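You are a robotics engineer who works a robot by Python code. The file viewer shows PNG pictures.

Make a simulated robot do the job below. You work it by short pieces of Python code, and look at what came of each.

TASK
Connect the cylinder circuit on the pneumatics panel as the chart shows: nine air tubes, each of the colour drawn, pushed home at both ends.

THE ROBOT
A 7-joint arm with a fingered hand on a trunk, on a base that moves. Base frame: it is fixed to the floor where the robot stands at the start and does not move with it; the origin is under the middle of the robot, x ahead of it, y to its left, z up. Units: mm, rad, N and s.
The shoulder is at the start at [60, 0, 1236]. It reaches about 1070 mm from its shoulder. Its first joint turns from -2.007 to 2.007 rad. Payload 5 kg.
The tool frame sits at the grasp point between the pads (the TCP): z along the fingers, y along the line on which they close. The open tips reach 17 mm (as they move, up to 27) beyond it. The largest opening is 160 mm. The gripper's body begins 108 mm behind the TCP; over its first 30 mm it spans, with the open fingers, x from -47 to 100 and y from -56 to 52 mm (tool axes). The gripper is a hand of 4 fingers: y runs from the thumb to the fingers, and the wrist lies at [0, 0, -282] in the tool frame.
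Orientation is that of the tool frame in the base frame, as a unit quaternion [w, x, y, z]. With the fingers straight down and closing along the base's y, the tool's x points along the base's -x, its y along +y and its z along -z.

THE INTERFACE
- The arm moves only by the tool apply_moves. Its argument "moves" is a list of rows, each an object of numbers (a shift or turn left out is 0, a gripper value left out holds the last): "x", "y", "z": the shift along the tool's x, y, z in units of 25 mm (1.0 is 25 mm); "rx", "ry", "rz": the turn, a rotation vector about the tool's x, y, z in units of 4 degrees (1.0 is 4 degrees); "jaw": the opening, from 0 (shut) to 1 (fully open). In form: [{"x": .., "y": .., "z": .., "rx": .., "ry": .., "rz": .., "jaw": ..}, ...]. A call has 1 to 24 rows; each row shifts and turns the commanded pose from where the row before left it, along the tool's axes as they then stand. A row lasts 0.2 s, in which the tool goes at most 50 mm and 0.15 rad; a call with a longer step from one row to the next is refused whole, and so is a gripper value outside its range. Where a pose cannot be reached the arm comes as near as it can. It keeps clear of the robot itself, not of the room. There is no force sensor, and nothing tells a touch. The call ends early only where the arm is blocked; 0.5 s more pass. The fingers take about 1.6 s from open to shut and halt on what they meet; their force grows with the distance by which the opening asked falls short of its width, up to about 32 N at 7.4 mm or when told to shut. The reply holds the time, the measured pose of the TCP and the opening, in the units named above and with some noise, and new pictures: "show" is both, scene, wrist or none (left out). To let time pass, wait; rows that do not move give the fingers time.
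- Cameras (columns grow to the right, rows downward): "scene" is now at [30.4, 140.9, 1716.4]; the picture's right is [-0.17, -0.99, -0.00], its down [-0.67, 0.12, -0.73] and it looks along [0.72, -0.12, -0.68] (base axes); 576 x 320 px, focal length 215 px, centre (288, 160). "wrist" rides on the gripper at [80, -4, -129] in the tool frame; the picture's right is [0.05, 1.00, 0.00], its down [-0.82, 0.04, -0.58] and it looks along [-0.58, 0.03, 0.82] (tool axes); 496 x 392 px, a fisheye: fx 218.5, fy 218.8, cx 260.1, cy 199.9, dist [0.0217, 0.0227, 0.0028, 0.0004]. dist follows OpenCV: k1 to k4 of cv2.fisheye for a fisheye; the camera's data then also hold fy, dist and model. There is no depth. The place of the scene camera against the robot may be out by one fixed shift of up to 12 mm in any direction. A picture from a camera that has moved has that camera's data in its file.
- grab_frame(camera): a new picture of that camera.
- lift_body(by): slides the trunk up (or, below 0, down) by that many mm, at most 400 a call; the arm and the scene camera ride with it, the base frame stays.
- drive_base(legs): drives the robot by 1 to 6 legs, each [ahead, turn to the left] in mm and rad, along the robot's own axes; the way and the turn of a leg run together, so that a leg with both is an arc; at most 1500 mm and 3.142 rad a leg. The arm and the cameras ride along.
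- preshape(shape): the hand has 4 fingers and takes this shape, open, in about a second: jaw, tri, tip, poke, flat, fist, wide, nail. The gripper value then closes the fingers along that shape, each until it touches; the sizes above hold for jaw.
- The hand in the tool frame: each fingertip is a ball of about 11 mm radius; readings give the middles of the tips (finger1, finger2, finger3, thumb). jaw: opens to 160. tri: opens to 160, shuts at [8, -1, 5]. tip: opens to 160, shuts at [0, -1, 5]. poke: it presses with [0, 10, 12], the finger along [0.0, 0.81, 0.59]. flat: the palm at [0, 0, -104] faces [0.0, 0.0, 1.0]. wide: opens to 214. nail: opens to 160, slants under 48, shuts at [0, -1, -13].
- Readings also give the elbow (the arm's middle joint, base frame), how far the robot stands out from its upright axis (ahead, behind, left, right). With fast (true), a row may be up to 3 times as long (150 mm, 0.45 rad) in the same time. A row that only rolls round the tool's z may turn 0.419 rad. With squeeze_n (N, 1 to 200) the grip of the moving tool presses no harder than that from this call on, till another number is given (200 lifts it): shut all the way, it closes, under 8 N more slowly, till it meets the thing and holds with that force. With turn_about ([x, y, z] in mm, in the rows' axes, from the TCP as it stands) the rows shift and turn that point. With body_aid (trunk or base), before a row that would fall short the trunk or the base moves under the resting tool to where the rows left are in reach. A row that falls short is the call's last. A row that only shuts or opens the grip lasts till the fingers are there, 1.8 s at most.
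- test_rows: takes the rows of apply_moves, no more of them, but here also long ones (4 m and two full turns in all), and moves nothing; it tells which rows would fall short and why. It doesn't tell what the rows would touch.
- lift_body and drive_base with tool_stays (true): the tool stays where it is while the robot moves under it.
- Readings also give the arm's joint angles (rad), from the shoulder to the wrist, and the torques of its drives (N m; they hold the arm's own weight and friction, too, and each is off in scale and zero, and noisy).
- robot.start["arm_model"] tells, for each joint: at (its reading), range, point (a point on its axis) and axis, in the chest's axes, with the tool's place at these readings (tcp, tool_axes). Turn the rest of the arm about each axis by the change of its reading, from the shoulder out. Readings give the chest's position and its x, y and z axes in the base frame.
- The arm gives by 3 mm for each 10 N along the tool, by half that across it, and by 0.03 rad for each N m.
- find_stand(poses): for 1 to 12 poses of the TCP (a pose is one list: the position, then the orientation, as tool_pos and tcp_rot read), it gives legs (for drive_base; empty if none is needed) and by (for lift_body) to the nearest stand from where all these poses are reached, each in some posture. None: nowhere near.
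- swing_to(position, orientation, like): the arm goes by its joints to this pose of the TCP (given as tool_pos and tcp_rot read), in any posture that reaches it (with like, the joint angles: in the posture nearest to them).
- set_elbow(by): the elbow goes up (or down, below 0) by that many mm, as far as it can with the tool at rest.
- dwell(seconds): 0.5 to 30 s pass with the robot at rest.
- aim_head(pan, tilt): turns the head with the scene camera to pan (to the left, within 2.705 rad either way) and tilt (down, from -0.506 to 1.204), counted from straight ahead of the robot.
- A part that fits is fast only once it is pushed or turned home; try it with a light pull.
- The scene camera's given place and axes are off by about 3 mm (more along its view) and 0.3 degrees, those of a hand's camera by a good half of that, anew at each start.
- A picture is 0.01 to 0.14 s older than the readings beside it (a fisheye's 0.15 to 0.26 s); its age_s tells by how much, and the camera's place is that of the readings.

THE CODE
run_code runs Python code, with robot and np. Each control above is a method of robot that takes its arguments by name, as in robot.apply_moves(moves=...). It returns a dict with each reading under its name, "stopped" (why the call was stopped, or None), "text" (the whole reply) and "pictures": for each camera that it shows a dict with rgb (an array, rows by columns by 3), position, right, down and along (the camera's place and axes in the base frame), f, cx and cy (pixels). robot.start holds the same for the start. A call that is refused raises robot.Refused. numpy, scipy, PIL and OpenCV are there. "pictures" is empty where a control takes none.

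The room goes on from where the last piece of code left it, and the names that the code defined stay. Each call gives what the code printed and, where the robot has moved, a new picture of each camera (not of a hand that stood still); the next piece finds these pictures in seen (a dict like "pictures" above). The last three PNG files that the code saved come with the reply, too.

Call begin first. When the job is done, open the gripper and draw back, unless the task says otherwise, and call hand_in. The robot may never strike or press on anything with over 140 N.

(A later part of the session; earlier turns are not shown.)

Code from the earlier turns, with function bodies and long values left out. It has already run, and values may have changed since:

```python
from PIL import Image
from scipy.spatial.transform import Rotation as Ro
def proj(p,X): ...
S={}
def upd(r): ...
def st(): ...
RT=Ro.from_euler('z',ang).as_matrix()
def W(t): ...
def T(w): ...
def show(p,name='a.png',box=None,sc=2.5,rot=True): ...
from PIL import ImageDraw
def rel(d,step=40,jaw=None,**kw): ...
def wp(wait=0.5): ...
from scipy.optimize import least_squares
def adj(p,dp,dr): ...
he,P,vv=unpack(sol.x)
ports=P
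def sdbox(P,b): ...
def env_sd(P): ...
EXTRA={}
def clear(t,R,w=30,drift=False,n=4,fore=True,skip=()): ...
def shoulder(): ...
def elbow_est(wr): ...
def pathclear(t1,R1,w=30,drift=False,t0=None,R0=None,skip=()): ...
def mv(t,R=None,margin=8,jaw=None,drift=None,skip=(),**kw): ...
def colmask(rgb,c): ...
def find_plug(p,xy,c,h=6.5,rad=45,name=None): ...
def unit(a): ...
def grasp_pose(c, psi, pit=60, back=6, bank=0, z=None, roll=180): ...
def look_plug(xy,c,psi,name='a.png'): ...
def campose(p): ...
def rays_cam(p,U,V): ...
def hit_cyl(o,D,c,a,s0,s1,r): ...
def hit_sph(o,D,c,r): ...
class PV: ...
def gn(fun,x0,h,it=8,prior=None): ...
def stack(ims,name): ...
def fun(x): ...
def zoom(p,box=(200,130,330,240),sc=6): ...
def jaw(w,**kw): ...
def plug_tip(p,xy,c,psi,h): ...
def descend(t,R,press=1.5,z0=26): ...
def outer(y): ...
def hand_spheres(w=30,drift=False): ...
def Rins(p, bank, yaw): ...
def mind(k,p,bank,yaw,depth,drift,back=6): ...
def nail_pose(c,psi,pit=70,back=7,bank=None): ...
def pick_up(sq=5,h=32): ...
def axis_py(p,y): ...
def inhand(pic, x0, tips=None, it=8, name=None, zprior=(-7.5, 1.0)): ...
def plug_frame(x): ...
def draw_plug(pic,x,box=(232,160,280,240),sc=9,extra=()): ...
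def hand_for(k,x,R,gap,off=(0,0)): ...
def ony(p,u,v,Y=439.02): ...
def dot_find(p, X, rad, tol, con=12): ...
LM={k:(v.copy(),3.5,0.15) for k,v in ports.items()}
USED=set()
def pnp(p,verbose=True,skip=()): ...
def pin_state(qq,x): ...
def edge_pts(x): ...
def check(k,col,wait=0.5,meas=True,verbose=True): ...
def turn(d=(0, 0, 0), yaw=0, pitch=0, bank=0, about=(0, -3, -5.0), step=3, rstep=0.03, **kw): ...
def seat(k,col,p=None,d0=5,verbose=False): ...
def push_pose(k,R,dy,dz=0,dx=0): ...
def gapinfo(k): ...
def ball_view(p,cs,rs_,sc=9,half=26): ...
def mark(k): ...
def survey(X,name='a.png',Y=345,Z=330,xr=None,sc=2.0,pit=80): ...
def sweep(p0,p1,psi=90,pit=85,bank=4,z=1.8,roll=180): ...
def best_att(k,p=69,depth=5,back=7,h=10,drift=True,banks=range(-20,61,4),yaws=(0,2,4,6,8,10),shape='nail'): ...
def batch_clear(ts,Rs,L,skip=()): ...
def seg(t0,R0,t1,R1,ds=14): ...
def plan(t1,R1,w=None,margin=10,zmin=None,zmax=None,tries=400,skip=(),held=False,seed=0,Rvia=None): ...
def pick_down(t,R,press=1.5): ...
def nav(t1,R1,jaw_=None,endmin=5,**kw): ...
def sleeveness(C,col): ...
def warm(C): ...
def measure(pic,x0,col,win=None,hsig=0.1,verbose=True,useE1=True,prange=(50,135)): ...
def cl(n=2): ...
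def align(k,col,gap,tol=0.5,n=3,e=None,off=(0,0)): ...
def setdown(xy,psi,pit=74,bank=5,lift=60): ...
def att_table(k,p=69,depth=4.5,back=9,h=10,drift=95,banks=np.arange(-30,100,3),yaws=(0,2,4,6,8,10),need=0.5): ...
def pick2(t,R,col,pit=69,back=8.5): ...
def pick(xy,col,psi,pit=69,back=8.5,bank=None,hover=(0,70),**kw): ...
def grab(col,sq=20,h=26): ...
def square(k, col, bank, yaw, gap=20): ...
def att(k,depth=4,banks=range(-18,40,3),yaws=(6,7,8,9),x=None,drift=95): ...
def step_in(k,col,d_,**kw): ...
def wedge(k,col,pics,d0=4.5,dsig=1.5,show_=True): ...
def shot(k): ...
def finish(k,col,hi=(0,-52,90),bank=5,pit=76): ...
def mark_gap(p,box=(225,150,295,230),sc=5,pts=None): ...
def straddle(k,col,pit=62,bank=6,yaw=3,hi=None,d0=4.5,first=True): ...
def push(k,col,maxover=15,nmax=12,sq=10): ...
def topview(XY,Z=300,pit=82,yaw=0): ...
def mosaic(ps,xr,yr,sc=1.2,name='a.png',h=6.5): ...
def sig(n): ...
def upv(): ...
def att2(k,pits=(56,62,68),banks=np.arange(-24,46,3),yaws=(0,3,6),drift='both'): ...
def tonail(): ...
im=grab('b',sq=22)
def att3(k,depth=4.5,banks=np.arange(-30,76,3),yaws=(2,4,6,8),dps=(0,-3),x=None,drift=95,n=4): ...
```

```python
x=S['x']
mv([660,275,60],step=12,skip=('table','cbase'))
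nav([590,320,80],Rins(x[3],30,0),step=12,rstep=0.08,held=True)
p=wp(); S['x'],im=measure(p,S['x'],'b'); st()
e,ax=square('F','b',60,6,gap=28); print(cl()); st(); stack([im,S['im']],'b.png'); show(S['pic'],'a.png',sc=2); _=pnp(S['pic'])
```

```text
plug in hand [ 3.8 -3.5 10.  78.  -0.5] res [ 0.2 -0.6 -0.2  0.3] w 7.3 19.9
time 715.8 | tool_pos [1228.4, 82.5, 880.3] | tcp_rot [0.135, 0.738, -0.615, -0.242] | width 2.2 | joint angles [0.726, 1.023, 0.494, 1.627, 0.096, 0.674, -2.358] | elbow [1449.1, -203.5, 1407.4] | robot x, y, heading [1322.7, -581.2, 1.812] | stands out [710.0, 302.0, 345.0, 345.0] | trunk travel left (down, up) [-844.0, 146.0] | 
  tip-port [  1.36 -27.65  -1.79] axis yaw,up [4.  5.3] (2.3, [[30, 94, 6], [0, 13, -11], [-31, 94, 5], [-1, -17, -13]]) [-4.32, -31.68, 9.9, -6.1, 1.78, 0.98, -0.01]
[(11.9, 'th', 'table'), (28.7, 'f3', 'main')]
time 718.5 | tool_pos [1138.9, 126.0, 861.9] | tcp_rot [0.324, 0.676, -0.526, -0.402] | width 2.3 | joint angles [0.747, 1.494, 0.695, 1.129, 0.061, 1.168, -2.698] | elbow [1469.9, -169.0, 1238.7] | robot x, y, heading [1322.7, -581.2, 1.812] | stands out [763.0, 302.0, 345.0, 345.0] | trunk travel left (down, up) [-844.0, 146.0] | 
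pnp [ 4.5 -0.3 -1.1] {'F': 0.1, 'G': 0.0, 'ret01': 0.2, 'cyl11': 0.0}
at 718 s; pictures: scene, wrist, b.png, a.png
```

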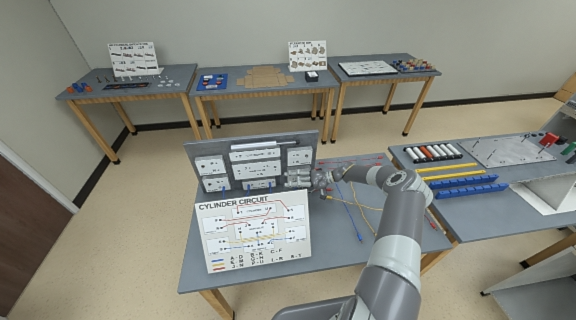

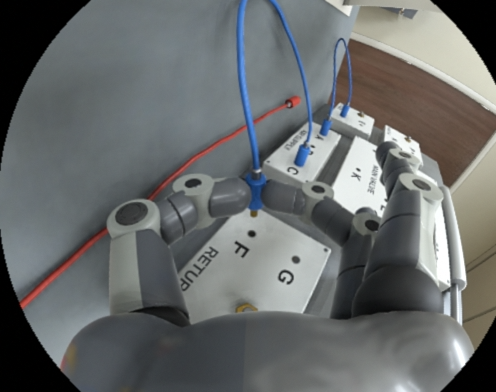

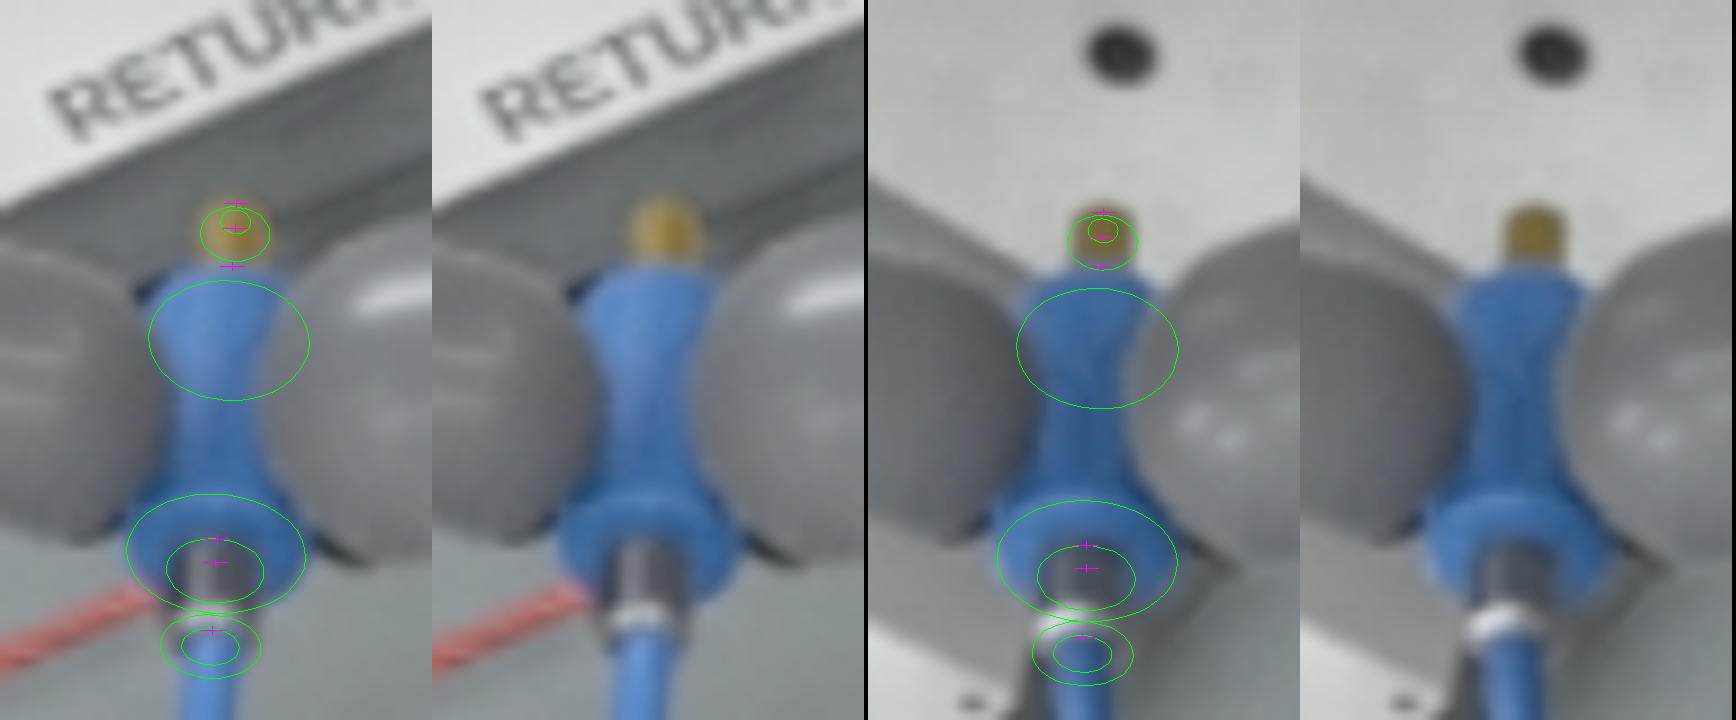

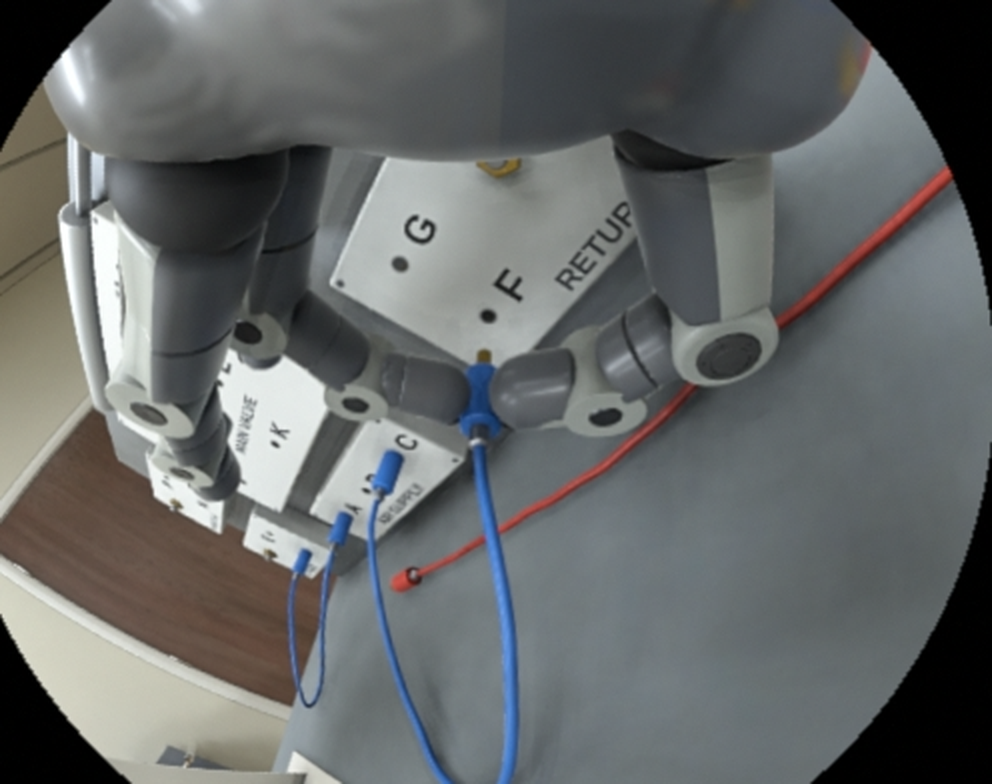

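```python
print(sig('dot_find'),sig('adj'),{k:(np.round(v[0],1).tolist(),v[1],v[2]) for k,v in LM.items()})
p=S['pic']; q=adj(p,he[:3],he[3:])
def lmdraw(p,q,name='a.png',sc=3):
    im=Image.fromarray(p['rgb']).resize((496*sc,392*sc),Image.BICUBIC); d=ImageDraw.Draw(im)
    for k,(X,rad,sg) in LM.items():
        u,v=(proj(q,W(X))+0.5)*sc; d.ellipse([u-7,v-7,u+7,v+7],outline=(0,255,0))
    im.crop((100*sc,80*sc,460*sc,330*sc)).rotate(180).save(name)
lmdraw(p,q); _=pnp(p,skip=('cyl11',)); print(S['r']['fingertips'])
```

```text
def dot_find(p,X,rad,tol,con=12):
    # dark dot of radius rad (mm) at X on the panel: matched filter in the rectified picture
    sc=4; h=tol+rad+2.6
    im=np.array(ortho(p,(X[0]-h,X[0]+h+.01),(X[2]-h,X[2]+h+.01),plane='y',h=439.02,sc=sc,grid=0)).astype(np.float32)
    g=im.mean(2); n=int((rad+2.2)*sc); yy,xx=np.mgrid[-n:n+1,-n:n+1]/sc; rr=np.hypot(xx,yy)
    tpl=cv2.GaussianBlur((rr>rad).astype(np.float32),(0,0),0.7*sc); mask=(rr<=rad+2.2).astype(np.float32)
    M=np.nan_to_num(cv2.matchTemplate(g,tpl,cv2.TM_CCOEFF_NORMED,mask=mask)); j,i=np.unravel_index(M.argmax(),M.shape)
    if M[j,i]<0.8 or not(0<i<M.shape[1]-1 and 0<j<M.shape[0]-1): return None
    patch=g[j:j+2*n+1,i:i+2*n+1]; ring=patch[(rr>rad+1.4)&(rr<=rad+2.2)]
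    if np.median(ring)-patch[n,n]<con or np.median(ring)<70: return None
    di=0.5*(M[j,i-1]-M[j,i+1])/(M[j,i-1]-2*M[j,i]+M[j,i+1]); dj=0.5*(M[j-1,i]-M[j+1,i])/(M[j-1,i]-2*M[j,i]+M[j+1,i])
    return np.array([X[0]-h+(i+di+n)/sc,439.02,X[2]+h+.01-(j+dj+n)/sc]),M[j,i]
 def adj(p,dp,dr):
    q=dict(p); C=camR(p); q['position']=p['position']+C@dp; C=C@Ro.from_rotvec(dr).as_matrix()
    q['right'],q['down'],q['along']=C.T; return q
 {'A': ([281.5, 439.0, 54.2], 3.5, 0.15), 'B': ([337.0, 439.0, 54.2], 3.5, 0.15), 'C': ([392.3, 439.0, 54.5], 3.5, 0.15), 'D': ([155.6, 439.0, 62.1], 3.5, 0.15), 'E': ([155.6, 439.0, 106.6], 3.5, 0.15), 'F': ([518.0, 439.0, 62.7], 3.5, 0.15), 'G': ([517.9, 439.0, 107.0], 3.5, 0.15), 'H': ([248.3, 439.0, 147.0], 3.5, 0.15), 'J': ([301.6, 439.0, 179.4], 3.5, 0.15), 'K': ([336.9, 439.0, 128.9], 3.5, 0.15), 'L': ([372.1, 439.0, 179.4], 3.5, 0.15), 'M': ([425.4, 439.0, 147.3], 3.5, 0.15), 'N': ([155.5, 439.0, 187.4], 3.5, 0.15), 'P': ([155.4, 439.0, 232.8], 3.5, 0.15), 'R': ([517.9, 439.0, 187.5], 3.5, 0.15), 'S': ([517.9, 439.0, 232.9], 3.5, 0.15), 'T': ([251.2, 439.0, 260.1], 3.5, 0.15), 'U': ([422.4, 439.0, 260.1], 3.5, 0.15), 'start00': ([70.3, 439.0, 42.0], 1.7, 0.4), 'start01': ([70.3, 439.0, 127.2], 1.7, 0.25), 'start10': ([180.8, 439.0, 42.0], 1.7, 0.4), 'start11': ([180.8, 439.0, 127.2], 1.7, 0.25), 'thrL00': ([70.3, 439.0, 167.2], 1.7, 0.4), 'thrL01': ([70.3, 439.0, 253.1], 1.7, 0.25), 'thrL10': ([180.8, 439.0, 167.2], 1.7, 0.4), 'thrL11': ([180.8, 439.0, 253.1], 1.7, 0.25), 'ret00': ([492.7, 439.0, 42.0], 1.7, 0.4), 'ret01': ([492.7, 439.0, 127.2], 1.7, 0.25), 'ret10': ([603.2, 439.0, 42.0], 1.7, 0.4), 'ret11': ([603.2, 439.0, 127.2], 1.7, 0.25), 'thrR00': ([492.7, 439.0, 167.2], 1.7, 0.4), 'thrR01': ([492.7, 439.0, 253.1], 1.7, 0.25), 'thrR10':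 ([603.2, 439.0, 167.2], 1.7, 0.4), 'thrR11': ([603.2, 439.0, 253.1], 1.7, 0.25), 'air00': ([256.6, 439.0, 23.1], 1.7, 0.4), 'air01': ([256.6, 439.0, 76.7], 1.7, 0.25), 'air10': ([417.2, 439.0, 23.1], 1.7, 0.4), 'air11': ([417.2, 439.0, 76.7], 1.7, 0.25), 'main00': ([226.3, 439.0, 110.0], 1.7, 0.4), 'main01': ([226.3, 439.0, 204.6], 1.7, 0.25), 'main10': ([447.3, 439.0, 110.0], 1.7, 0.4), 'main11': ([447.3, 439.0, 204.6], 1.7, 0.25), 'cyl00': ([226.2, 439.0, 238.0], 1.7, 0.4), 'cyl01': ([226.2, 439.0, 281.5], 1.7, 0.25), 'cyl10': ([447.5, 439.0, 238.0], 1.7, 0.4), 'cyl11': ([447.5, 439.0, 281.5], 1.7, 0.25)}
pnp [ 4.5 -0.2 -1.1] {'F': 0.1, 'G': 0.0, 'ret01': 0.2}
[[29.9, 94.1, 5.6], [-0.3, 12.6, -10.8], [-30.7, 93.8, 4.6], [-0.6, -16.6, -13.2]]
at 718 s; pictures: a.png
```

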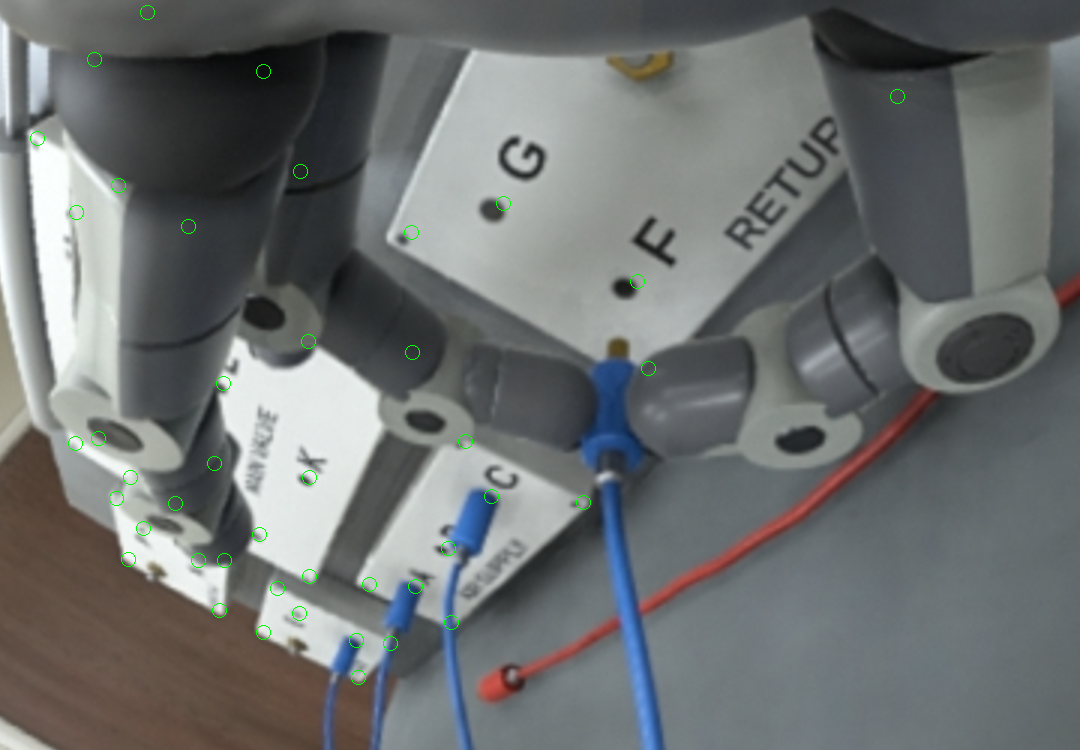

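```python
def pnp(p,verbose=True,skip=()):
    q=adj(p,he[:3],he[3:]); qq=q; z0=np.zeros(6)
    for ps in range(2):
        ob=[]
        for k,(X,rad,sg) in LM.items():
            if k in USED or k in skip: continue
            uv=proj(qq,W(X)); dv=W(X)-qq['position']
            if not(10<uv[0]<486 and 10<uv[1]<312) or np.hypot(uv[0]-260,uv[1]-200)>255 or np.linalg.norm(dv)>330 or (dv@RT[:,1])/np.linalg.norm(dv)<0.25: continue
            o=dot_find(qq,X,rad,((6.0 if rad>2 else 4.5) if ps==0 else 2.5))
            if o: ob.append((k,X,proj(qq,W(o[0])),sg))
        def rs(z):
            q2=adj(q,z[:3],z[3:]/1000)
            return np.concatenate([(proj(q2,W(X))-uv)/sg for k,X,uv,sg in ob]+[z[:3]/2.5,z[3:]/2.0])
        if ps==0 and len(ob)>3: z0=least_squares(rs,z0,loss='soft_l1',f_scale=2).x
        so=least_squares(rs,z0,loss='cauchy' if len(ob)>3 else 'linear',f_scale=2); z0=so.x; qq=adj(q,so.x[:3],so.x[3:]/1000)
    S['nlm']=len(ob); S['bias']=T(qq['position'])-T(p['position'])
    if verbose or len(ob)<3: print('pnp',np.round(S['bias'],1),{o[0]:round(float(np.hypot(*so.fun[2*i:2*i+2])*o[3]),1) for i,o in enumerate(ob)})
    return qq
_=pnp(p)
def hest():
    f=S['r']['fingertips']; return 10+1.2*((f[1][2]+f[3][2])/2+13)
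S['h']=hest(); print(S['h'])
e,ax=align('F','b',16); stack([S['im']],'b.png'); _=pnp(S['pic'])
```

```text
pnp [ 4.  -0.4 -1.3] {'B': 0.1, 'F': 0.1, 'G': 0.0, 'K': 0.1, 'ret01': 0.3, 'air10': 0.2, 'cyl11': 0.1}
11.2
  tip-port [  0.39 -26.28  -1.99] axis yaw,up [3.3 5.7] (2.3, [[30, 94, 6], [0, 13, -11], [-31, 94, 5], [-1, -17, -13]]) [-3.97, -30.51, 9.8, -5.69, 1.76, 1.07, -0.09]
  tip-port [ -0.47 -16.41  -0.21] axis yaw,up [3.  4.7] (2.3, [[30, 94, 6], [0, 13, -11], [-31, 94, 5], [-1, -17, -13]]) [-4.36, -31.8, 9.69, -5.88, 1.88, 0.98, -0.05]
x [ 4.3 -3.2 11.2 77.7 -1.2] [(14.0, 'th', 'table'), (19.4, 'f3', 'main')]
pnp [ 3.4 -0.2 -1.1] {'B': 0.1, 'F': 0.1, 'G': 0.0, 'K': 0.1, 'U': 0.1, 'ret01': 0.4, 'air10': 0.3, 'air11': 0.2, 'cyl11': 0.4}
at 720 s; pictures: scene, wrist, b.png
```

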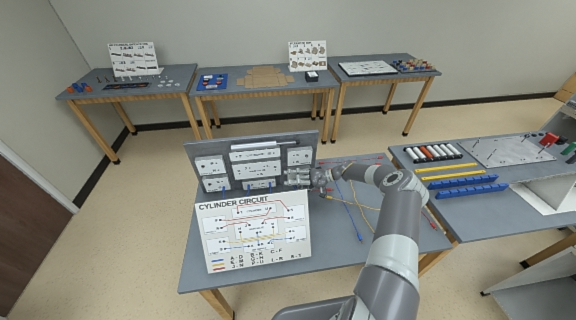

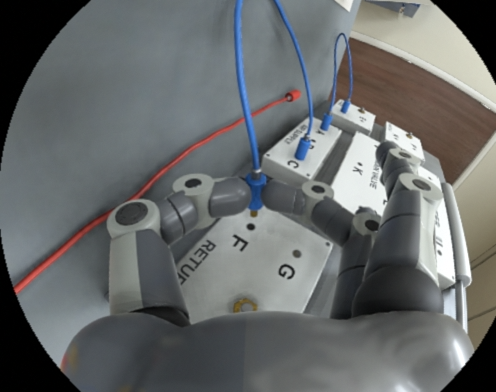

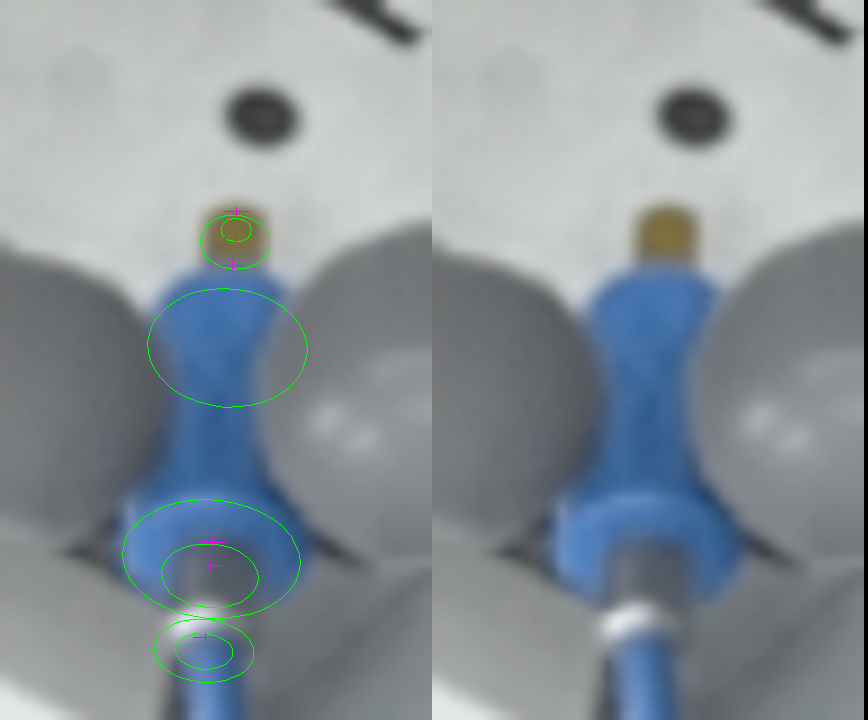

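```python
def insert(k,col,e,want=4.3,maxover=5.0):
    u=upv(); ims=[]; log=[]
    def stp(d_,**kw):
        turn(d_,step=1.5,**kw); p=wp(); S['pic']=p; S['qq']=pnp(p,False,skip=(k,)); tip,ax=pin_state(S['qq'],S['x']); e=tip-ports[k]
        ims.append(draw_plug(p,S['x'])[120:660,60:390]); return e
    e=stp(np.array([0,-5,0])+u*0.6-e); log.append(str(np.round(e,1)))
    e=stp(np.array([0,-1.2,0])+u*0.4-e); log.append(str(np.round(e,1)))
    lat=-e*[1,0,1]*0.8; ycmd=e[1]; j0=np.array(S['r']['joint torques']); over=0
    for i in range(7):
        adv=min(2.6,maxover+0.6-over); c=cl(1)[0]; yw=0
        if c[0]<1.2 and c[1]!='f3': break
        if c[1]=='f3' and c[0]<min(adv,want+0.5-e[1])+0.3: yw=0.8
        Q=dict(yaw=yw*u[2],pitch=-yw*u[0])
        e=stp(lat+[0,adv,0],**Q); lat=np.zeros(3); ycmd+=adv; over=ycmd-e[1]; dj=np.array(S['r']['joint torques'])-j0
        log.append(f"{np.round(e,1)} ov{over:.1f} j6 {dj[5]:.1f} j4 {dj[3]:.1f} w{S['r']['width']} {cl(1)[0]} yw{yw}")
        if e[1]>=want or over>maxover: break
    S['over']=over; S['e']=e; print('\n'.join(log)); S['xm'],_=measure(S['pic'],S['x'],col,verbose=False,useE1=False); print(np.round(S['x'],1),np.round(S['xm'],1))
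    return ims
def release(k,col,up=26,back=8,w=22):
    turn([0,-max(S['over'],0)-0.3,0],step=2); jaw(w); S['drift']=False; robot.dwell(seconds=0.5)
    turn(upv()*up+[0,-back,0],step=6); s=shot(k); z,m=wedge(k,col,[s],d0=4.5,dsig=3); S['z']=z; return S['wim']
ims=insert('F','b',e); stack(ims,'b.png')
```

```text
[ 1.4 -4.5  0.4]
[ 0.2 -2.3  0.3]
[-0.9  0.3 -0.5] ov-0.0 j6 -0.7 j4 0.1 w2.1 (5.2, 'f3', 'thrR') yw0
[-0.5  0.6 -0.5] ov2.3 j6 -1.8 j4 -1.8 w2.1 (4.9, 'f3', 'thrR') yw0
[-1.2  4.3 -0.6] ov1.2 j6 -0.8 j4 -1.0 w1.9 (2.2, 'f3', 'thrR') yw0
[ 4.3 -3.2 11.2 77.7 -1.2] [ 0.1 -3.4 11.2 88.1  1.3]
at 728 s; pictures: scene, wrist, b.png
```

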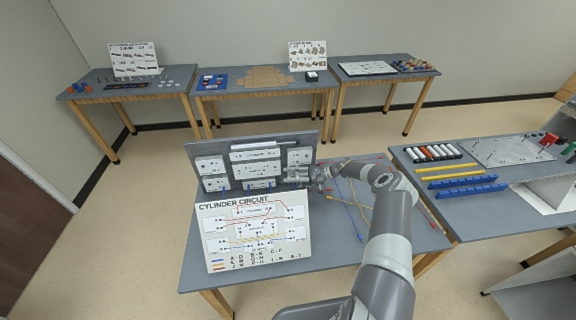

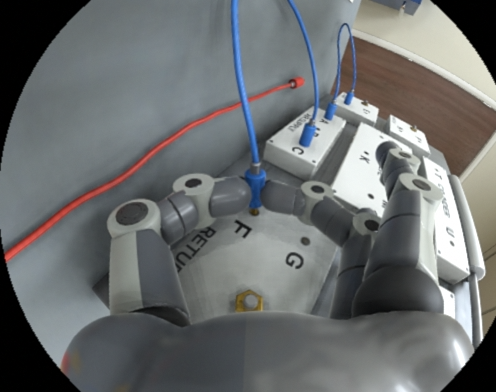

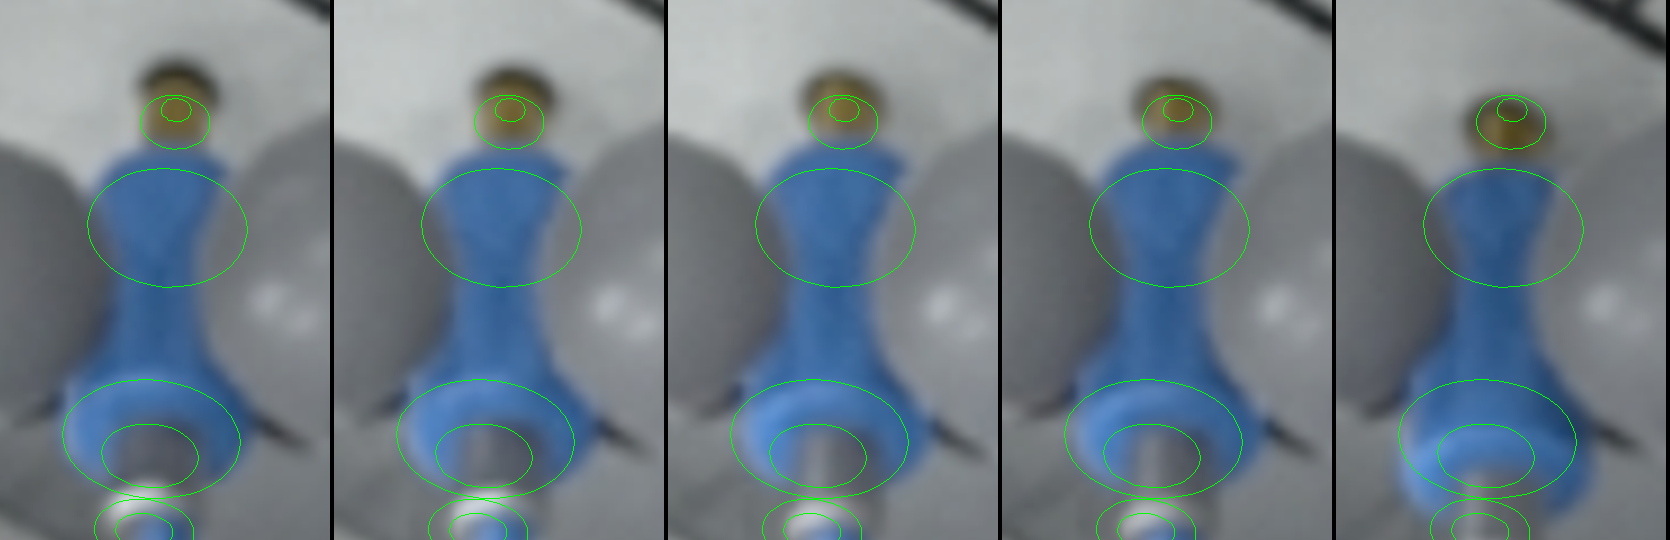

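```python
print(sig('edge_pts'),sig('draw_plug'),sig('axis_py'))
for h in (9,10,11,12,13,14):
    x,im=measure(S['pic'],[1,-3.4,h,86,0],'b',verbose=False,useE1=False); tip,ax=pin_state(S['qq'],x); e=tip-ports['F']; at=e-ax*e[1]/ax[1]
    print(h,np.round(x,1),'tip',np.round(e,1),'at face',np.round(at,1),np.round(np.degrees([np.arctan2(-ax[0],ax[1]),np.arcsin(ax[2])]),1))
    if h==12: stack([im],'b.png')
print(S['r']['fingertips'])
```

```text
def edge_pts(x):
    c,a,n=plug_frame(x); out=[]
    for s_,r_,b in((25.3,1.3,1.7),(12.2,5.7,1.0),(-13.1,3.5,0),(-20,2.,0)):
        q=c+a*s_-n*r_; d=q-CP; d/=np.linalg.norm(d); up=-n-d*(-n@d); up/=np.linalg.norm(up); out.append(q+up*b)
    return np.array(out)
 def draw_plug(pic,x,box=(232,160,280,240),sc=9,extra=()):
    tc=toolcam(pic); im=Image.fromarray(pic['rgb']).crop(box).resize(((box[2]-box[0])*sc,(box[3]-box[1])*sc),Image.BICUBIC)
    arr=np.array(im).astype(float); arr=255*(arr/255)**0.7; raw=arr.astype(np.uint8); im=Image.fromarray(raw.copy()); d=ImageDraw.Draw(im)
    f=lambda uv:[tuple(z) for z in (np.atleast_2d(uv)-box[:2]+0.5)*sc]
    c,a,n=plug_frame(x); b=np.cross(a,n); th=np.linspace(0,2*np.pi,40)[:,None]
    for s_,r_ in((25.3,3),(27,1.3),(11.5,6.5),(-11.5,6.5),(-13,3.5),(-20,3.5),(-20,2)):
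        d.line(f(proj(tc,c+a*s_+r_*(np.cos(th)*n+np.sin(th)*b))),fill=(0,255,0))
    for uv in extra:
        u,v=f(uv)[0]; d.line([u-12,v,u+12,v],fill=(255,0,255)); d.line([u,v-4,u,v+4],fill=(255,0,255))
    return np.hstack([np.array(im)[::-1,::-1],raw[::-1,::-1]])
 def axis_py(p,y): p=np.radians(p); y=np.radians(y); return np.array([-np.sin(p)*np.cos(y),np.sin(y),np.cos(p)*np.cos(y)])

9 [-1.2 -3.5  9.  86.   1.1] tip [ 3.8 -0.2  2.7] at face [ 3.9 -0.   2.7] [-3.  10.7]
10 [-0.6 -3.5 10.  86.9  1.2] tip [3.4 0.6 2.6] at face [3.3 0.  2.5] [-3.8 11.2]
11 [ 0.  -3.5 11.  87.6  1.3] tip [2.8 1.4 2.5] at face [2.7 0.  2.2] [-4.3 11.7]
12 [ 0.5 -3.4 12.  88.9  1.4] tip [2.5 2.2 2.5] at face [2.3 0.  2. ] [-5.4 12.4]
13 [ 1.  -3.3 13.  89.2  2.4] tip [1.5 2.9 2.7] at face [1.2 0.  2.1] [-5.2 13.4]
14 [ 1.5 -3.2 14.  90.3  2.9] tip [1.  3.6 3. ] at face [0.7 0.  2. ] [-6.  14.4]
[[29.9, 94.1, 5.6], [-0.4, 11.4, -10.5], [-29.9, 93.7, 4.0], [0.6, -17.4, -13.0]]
at 728 s; pictures: b.png
```

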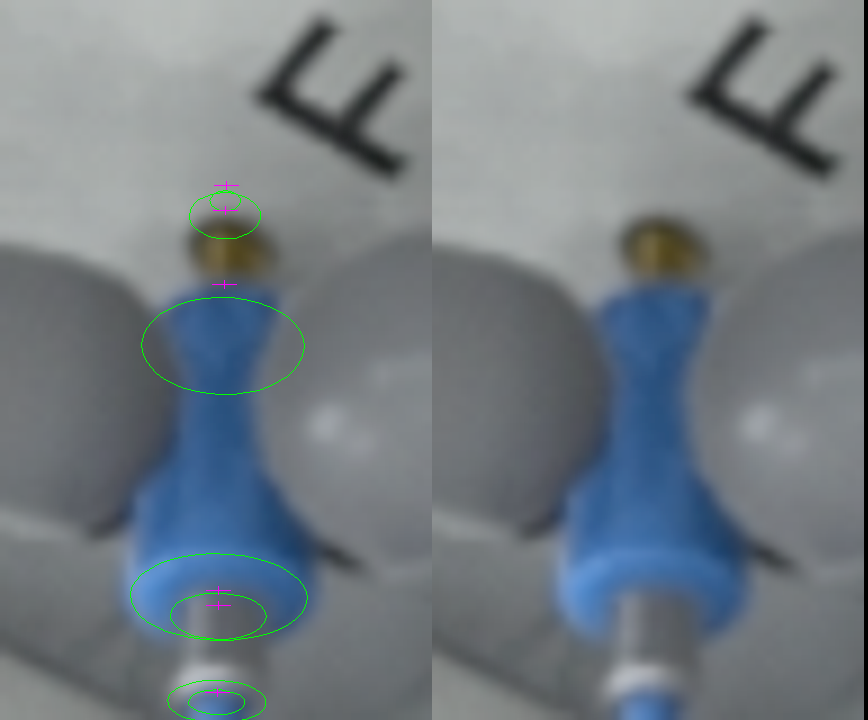

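```python
u=upv(); cp,cR=campose(S['qq'])
def pred(d=(0,0,0),yaw=0,pitch=0,bank=0,about=(0,-3,-5.),n=2):
    cp,cR=campose(S['qq']); Q=RT@Ro.from_rotvec(np.radians([-pitch,bank,yaw])).as_matrix()@RT.T; R1=Q@cR
    t=cp+RT.T@cR@np.array(about)+np.array(d,float)-RT.T@R1@np.array(about); y=S['r']['fingertips'][2][1]
    return clear(t,R1,S['r']['width'],float(np.clip(y,95,124)),n=n,fore=False)
for b in(0,-2,-4):
    for yw in (0,1.5,3): print(b,yw,pred(u*3.5+[0,2,0],bank=b,yaw=yw*u[2],pitch=-yw*u[0]))
```

```text
0 0 [(-0.4, 'f3', 'thrR'), (4.9, 'palm', 'thrR')]
0 1.5 [(1.0, 'f3', 'thrR'), (5.8, 'palm', 'thrR')]
0 3 [(2.8, 'f3', 'thrR'), (4.9, 'th', 'ret')]
-2 0 [(0.3, 'f3', 'thrR'), (3.7, 'palm', 'thrR')]
-2 1.5 [(1.7, 'f3', 'thrR'), (4.7, 'palm', 'thrR')]
-2 3 [(3.4, 'f3', 'thrR'), (4.7, 'th', 'ret')]
-4 0 [(0.6, 'f3', 'thrR'), (1.9, 'f3', 'main')]
-4 1.5 [(2.2, 'f3', 'thrR'), (2.6, 'f3', 'main')]
-4 3 [(3.7, 'f3', 'main'), (3.9, 'f3', 'thrR')]
at 728 s; pictures: none, as the robot has not moved
```

```python
def refit(k,col,x0,hs=(11,13,15)):
    for h in hs:
        x,im=measure(S['pic'],[x0[0]+0.55*(h-x0[2]),x0[1],h,x0[3],0],col,verbose=False,useE1=False); tip,ax=pin_state(S['qq'],x); e=tip-ports[k]; at=e-ax*e[1]/ax[1]
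        print(h,np.round(x,1),'tip',np.round(e,1),'at face',np.round(at,1),np.round(np.degrees([np.arctan2(-ax[0],ax[1]),np.arcsin(ax[2])]),1))
    print(S['r']['joint torques'],S['r']['width'],cl()); return im
turn(u*3.5+[0,1.5,0],bank=-2,yaw=1*u[2],pitch=-1*u[0],step=1.2); shot('F'); im=refit('F','b',[1,-3.4,13,86,0]); stack([im],'b.png')
```

```text
11 [-0.7 -3.4 11.  84.6  0.9] tip [3.  1.5 2.4] at face [3.  0.  2.1] [-1.1 10.5]
13 [ 0.5 -3.3 13.  86.3  1.6] tip [1.8 3.1 2.4] at face [1.7 0.  1.8] [-2.2 11.9]
15 [ 1.5 -3.5 15.  88.5  0.2] tip [1.6 4.9 1.5] at face [1.2 0.  0.5] [-4.9 11.8]
[-3.66, -35.18, 10.71, -10.98, 3.26, -0.29, -0.08] 1.8 [(2.1, 'f3', 'thrR'), (4.4, 'f3', 'main')]
at 729 s; pictures: scene, wrist, b.png
```

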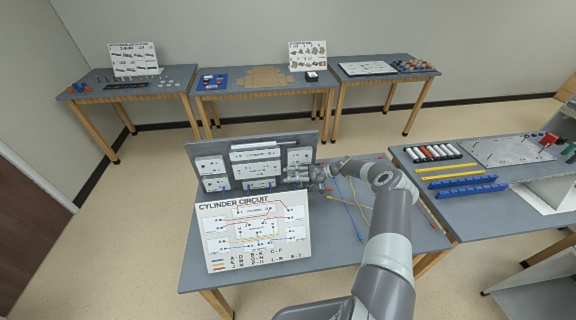

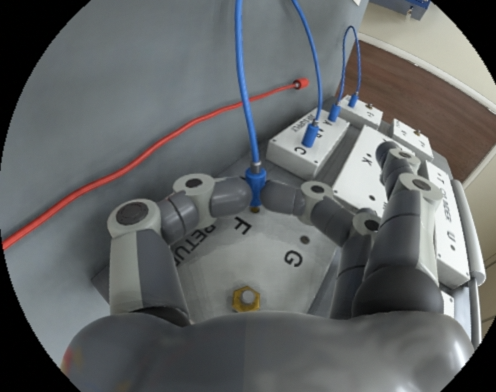

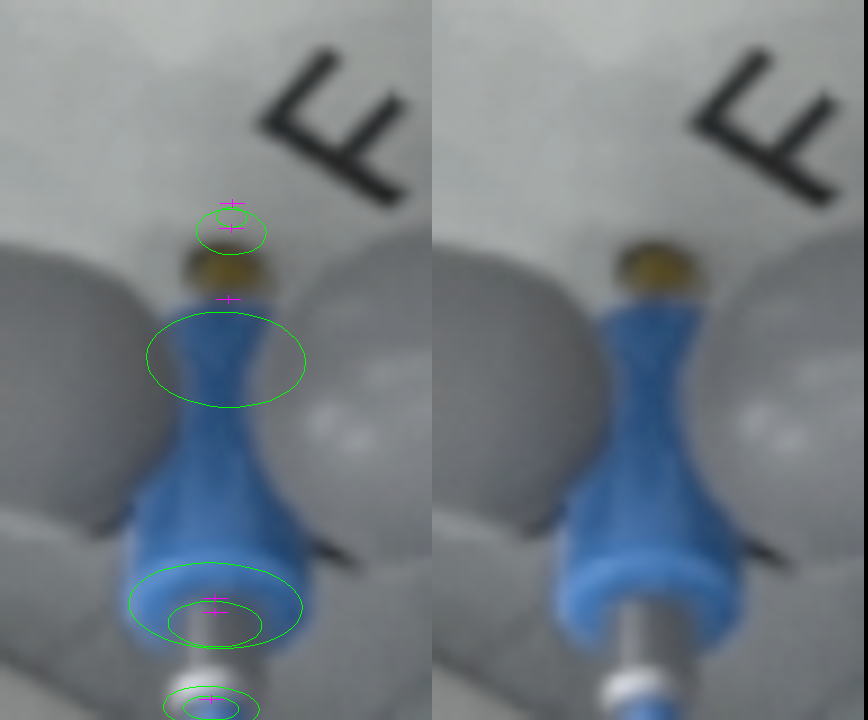

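```python
S['over']=1.5
ims=release('F','b',w=20); stack(ims,'b.png'); show(S['pic'],'a.png',sc=2); att2('F',pits=(62,))
```

```text
wedge F d,dx,dz [ 4.6 -1.6 -4.7] misfit 0.02
F pit 62 yaw 0 [(45, -1.5), (9, -1.7), (12, -2.5), (6, -2.8), (42, -4.1)]
F pit 62 yaw 3 [(9, 3.7), (45, 1.7), (12, 1.6), (6, 0.7), (42, -0.4)]
F pit 62 yaw 6 [(9, 7.8), (12, 5.8), (45, 5.7), (6, 5.2), (42, 4.3)]
at 734 s; pictures: scene, wrist, b.png, a.png
```

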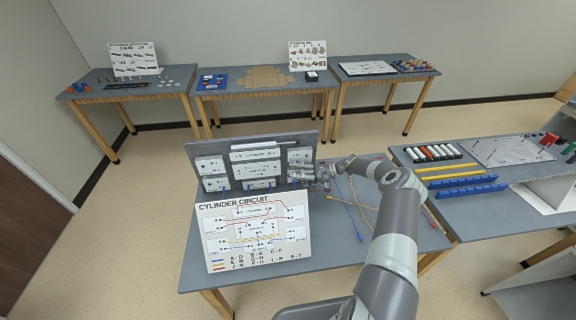

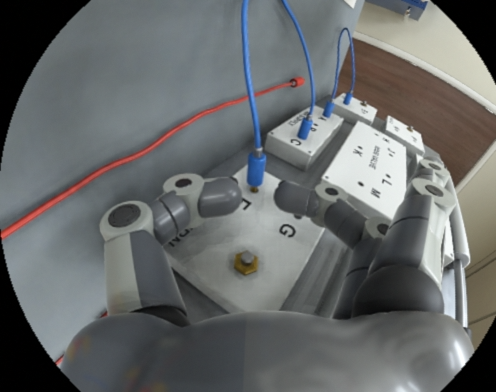

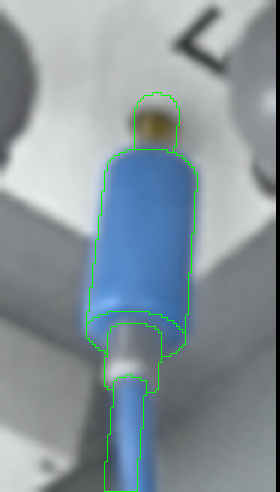

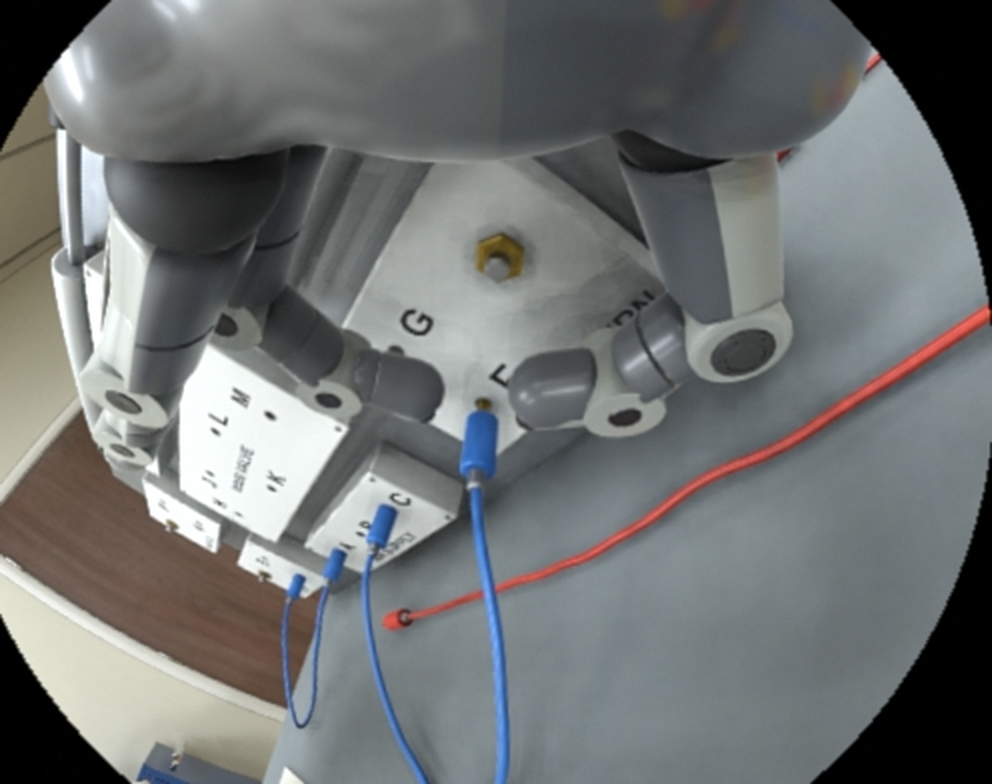

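```python
def straddle(k,col,pit=62,bank=6,yaw=3,hi=None,d0=4.5,first=True,up_=26,zoff=1.2):
    P_=ports[k]; hi=np.array([0,-55,80]) if hi is None else np.array(hi); R=Rins(pit,bank,yaw); pics=[]
    if first:
        EXTRA['tmp']=(np.array([P_+[0,-y,-y*0.12] for y in(14,22,30,38,46)]),6.5)
        try: nav(P_+hi,Rins(70,bank,yaw),step=15,endmin=3)
        finally: EXTRA.pop('tmp')
        pics.append(shot(k))
    if S['r']['shape']!='tip':
        S['shape_model']='tip'; c=clear(T(S['p']),S['R'],160,False,n=1); S['shape_model']=None; assert c[0][0]>3,c
        upd(robot.preshape(shape='tip'))
    jaw(22,squeeze_n=200); up=RT.T@R@[-np.cos(np.radians(pit)),0,-np.sin(np.radians(pit))]
    nav(push_pose(k,R,d0-52)+up*up_-S['bias']*[1,0,1],R,step=12,endmin=3); pics.append(shot(k))
    z,m=wedge(k,col,pics,d0=d0,dsig=1.5 if first else 0.5); assert m<0.3,'plug not found'; ims=S['wim'][:1]; d=z[0]
    for i in range(4):
        g=gapinfo(k); tgt=np.array([z[1]*1.25,d-50,z[2]*1.25+zoff])
        if i and np.abs(g-tgt).max()<0.9: break
        if i==3: break
        rel(tgt-g,step=6); s3=shot(k); z,m=wedge(k,col,[s3],d0=d,dsig=0.2)
    S['z']=z; print('gap',np.round(g,1),'want',np.round(tgt,1),cl(2))
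    return ims+S['wim']+[mark_gap(s3[0])]
ims=straddle('F','b',pit=62,bank=9,yaw=4,d0=4.6); stack(ims,'b.png'); show(S['pic'],'a.png',sc=2)
```

```text
wedge F d,dx,dz [ 4.5  0.4 -5. ] misfit 0.03
wedge F d,dx,dz [ 4.6  0.3 -4.6] misfit 0.02
wedge F d,dx,dz [ 4.6  0.3 -4.8] misfit 0.02
gap [  0.3 -45.9  -4.5] want [  0.4 -45.5  -4.8] [(24.6, 'f3', 'main'), (31.1, 'thtip', 'ret')]
at 745 s; pictures: scene, wrist, b.png, a.png
```

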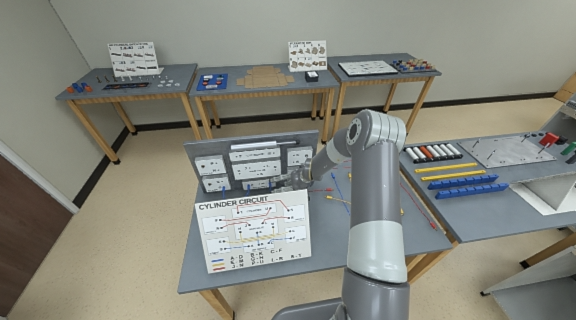

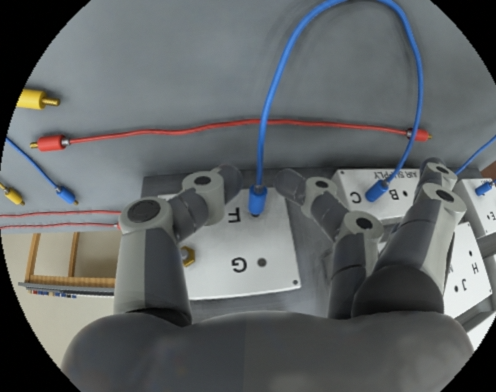

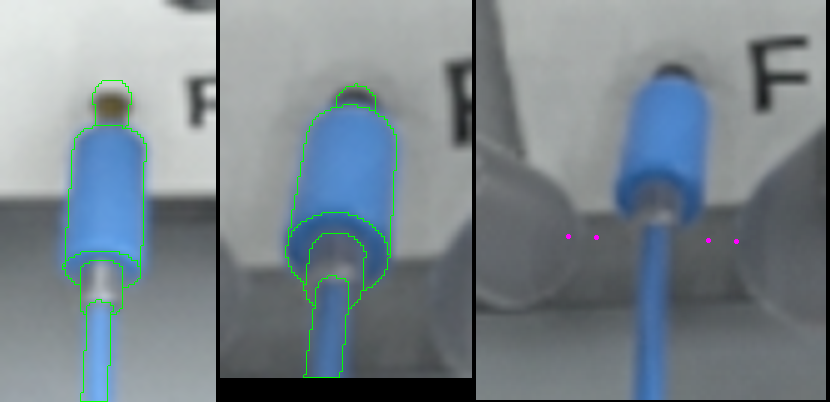

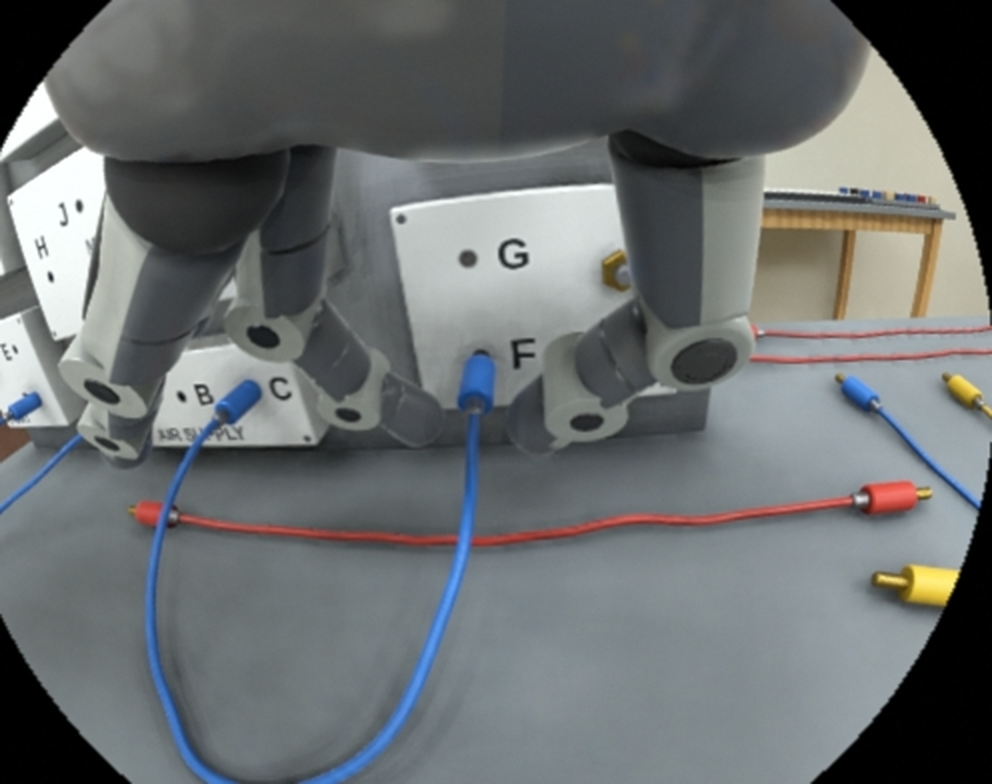

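```python
home,ims=push('F','b')
if home:
    im=finish('F','b',bank=6); ims+= [im]
stack(ims,'b.png'); print(USED)
```

```text
clamp w 2.0 [  0.3 -46.1  -4.4]
(-0.6,-44.5,-2.5) ov2 w2.0 j-1.2 | (-0.8,-41.4,-0.9) ov2 w2.0 j-1.4 | (0.4,-40.0,-0.1) ov3 w2.0 j-1.9 | (-0.2,-38.9,-0.0) ov5 w2.0 j-2.6 | (0.1,-35.7,0.0) ov5 w2.0 j-2.4 | (-0.3,-34.4,-0.5) ov6 w2.1 j-3.4 | (-0.2,-34.0,-0.6) ov9 w2.5 j-4.4 (6.1, 'f3', 'main')
home
wedge F d,dx,dz [13.7  0.7  0. ] misfit 0.03
seat F depth 13.8 [13.7 14.3 13.4] view 55
{'C', 'A', 'D', 'F'}
at 764 s; pictures: scene, wrist, b.png
```

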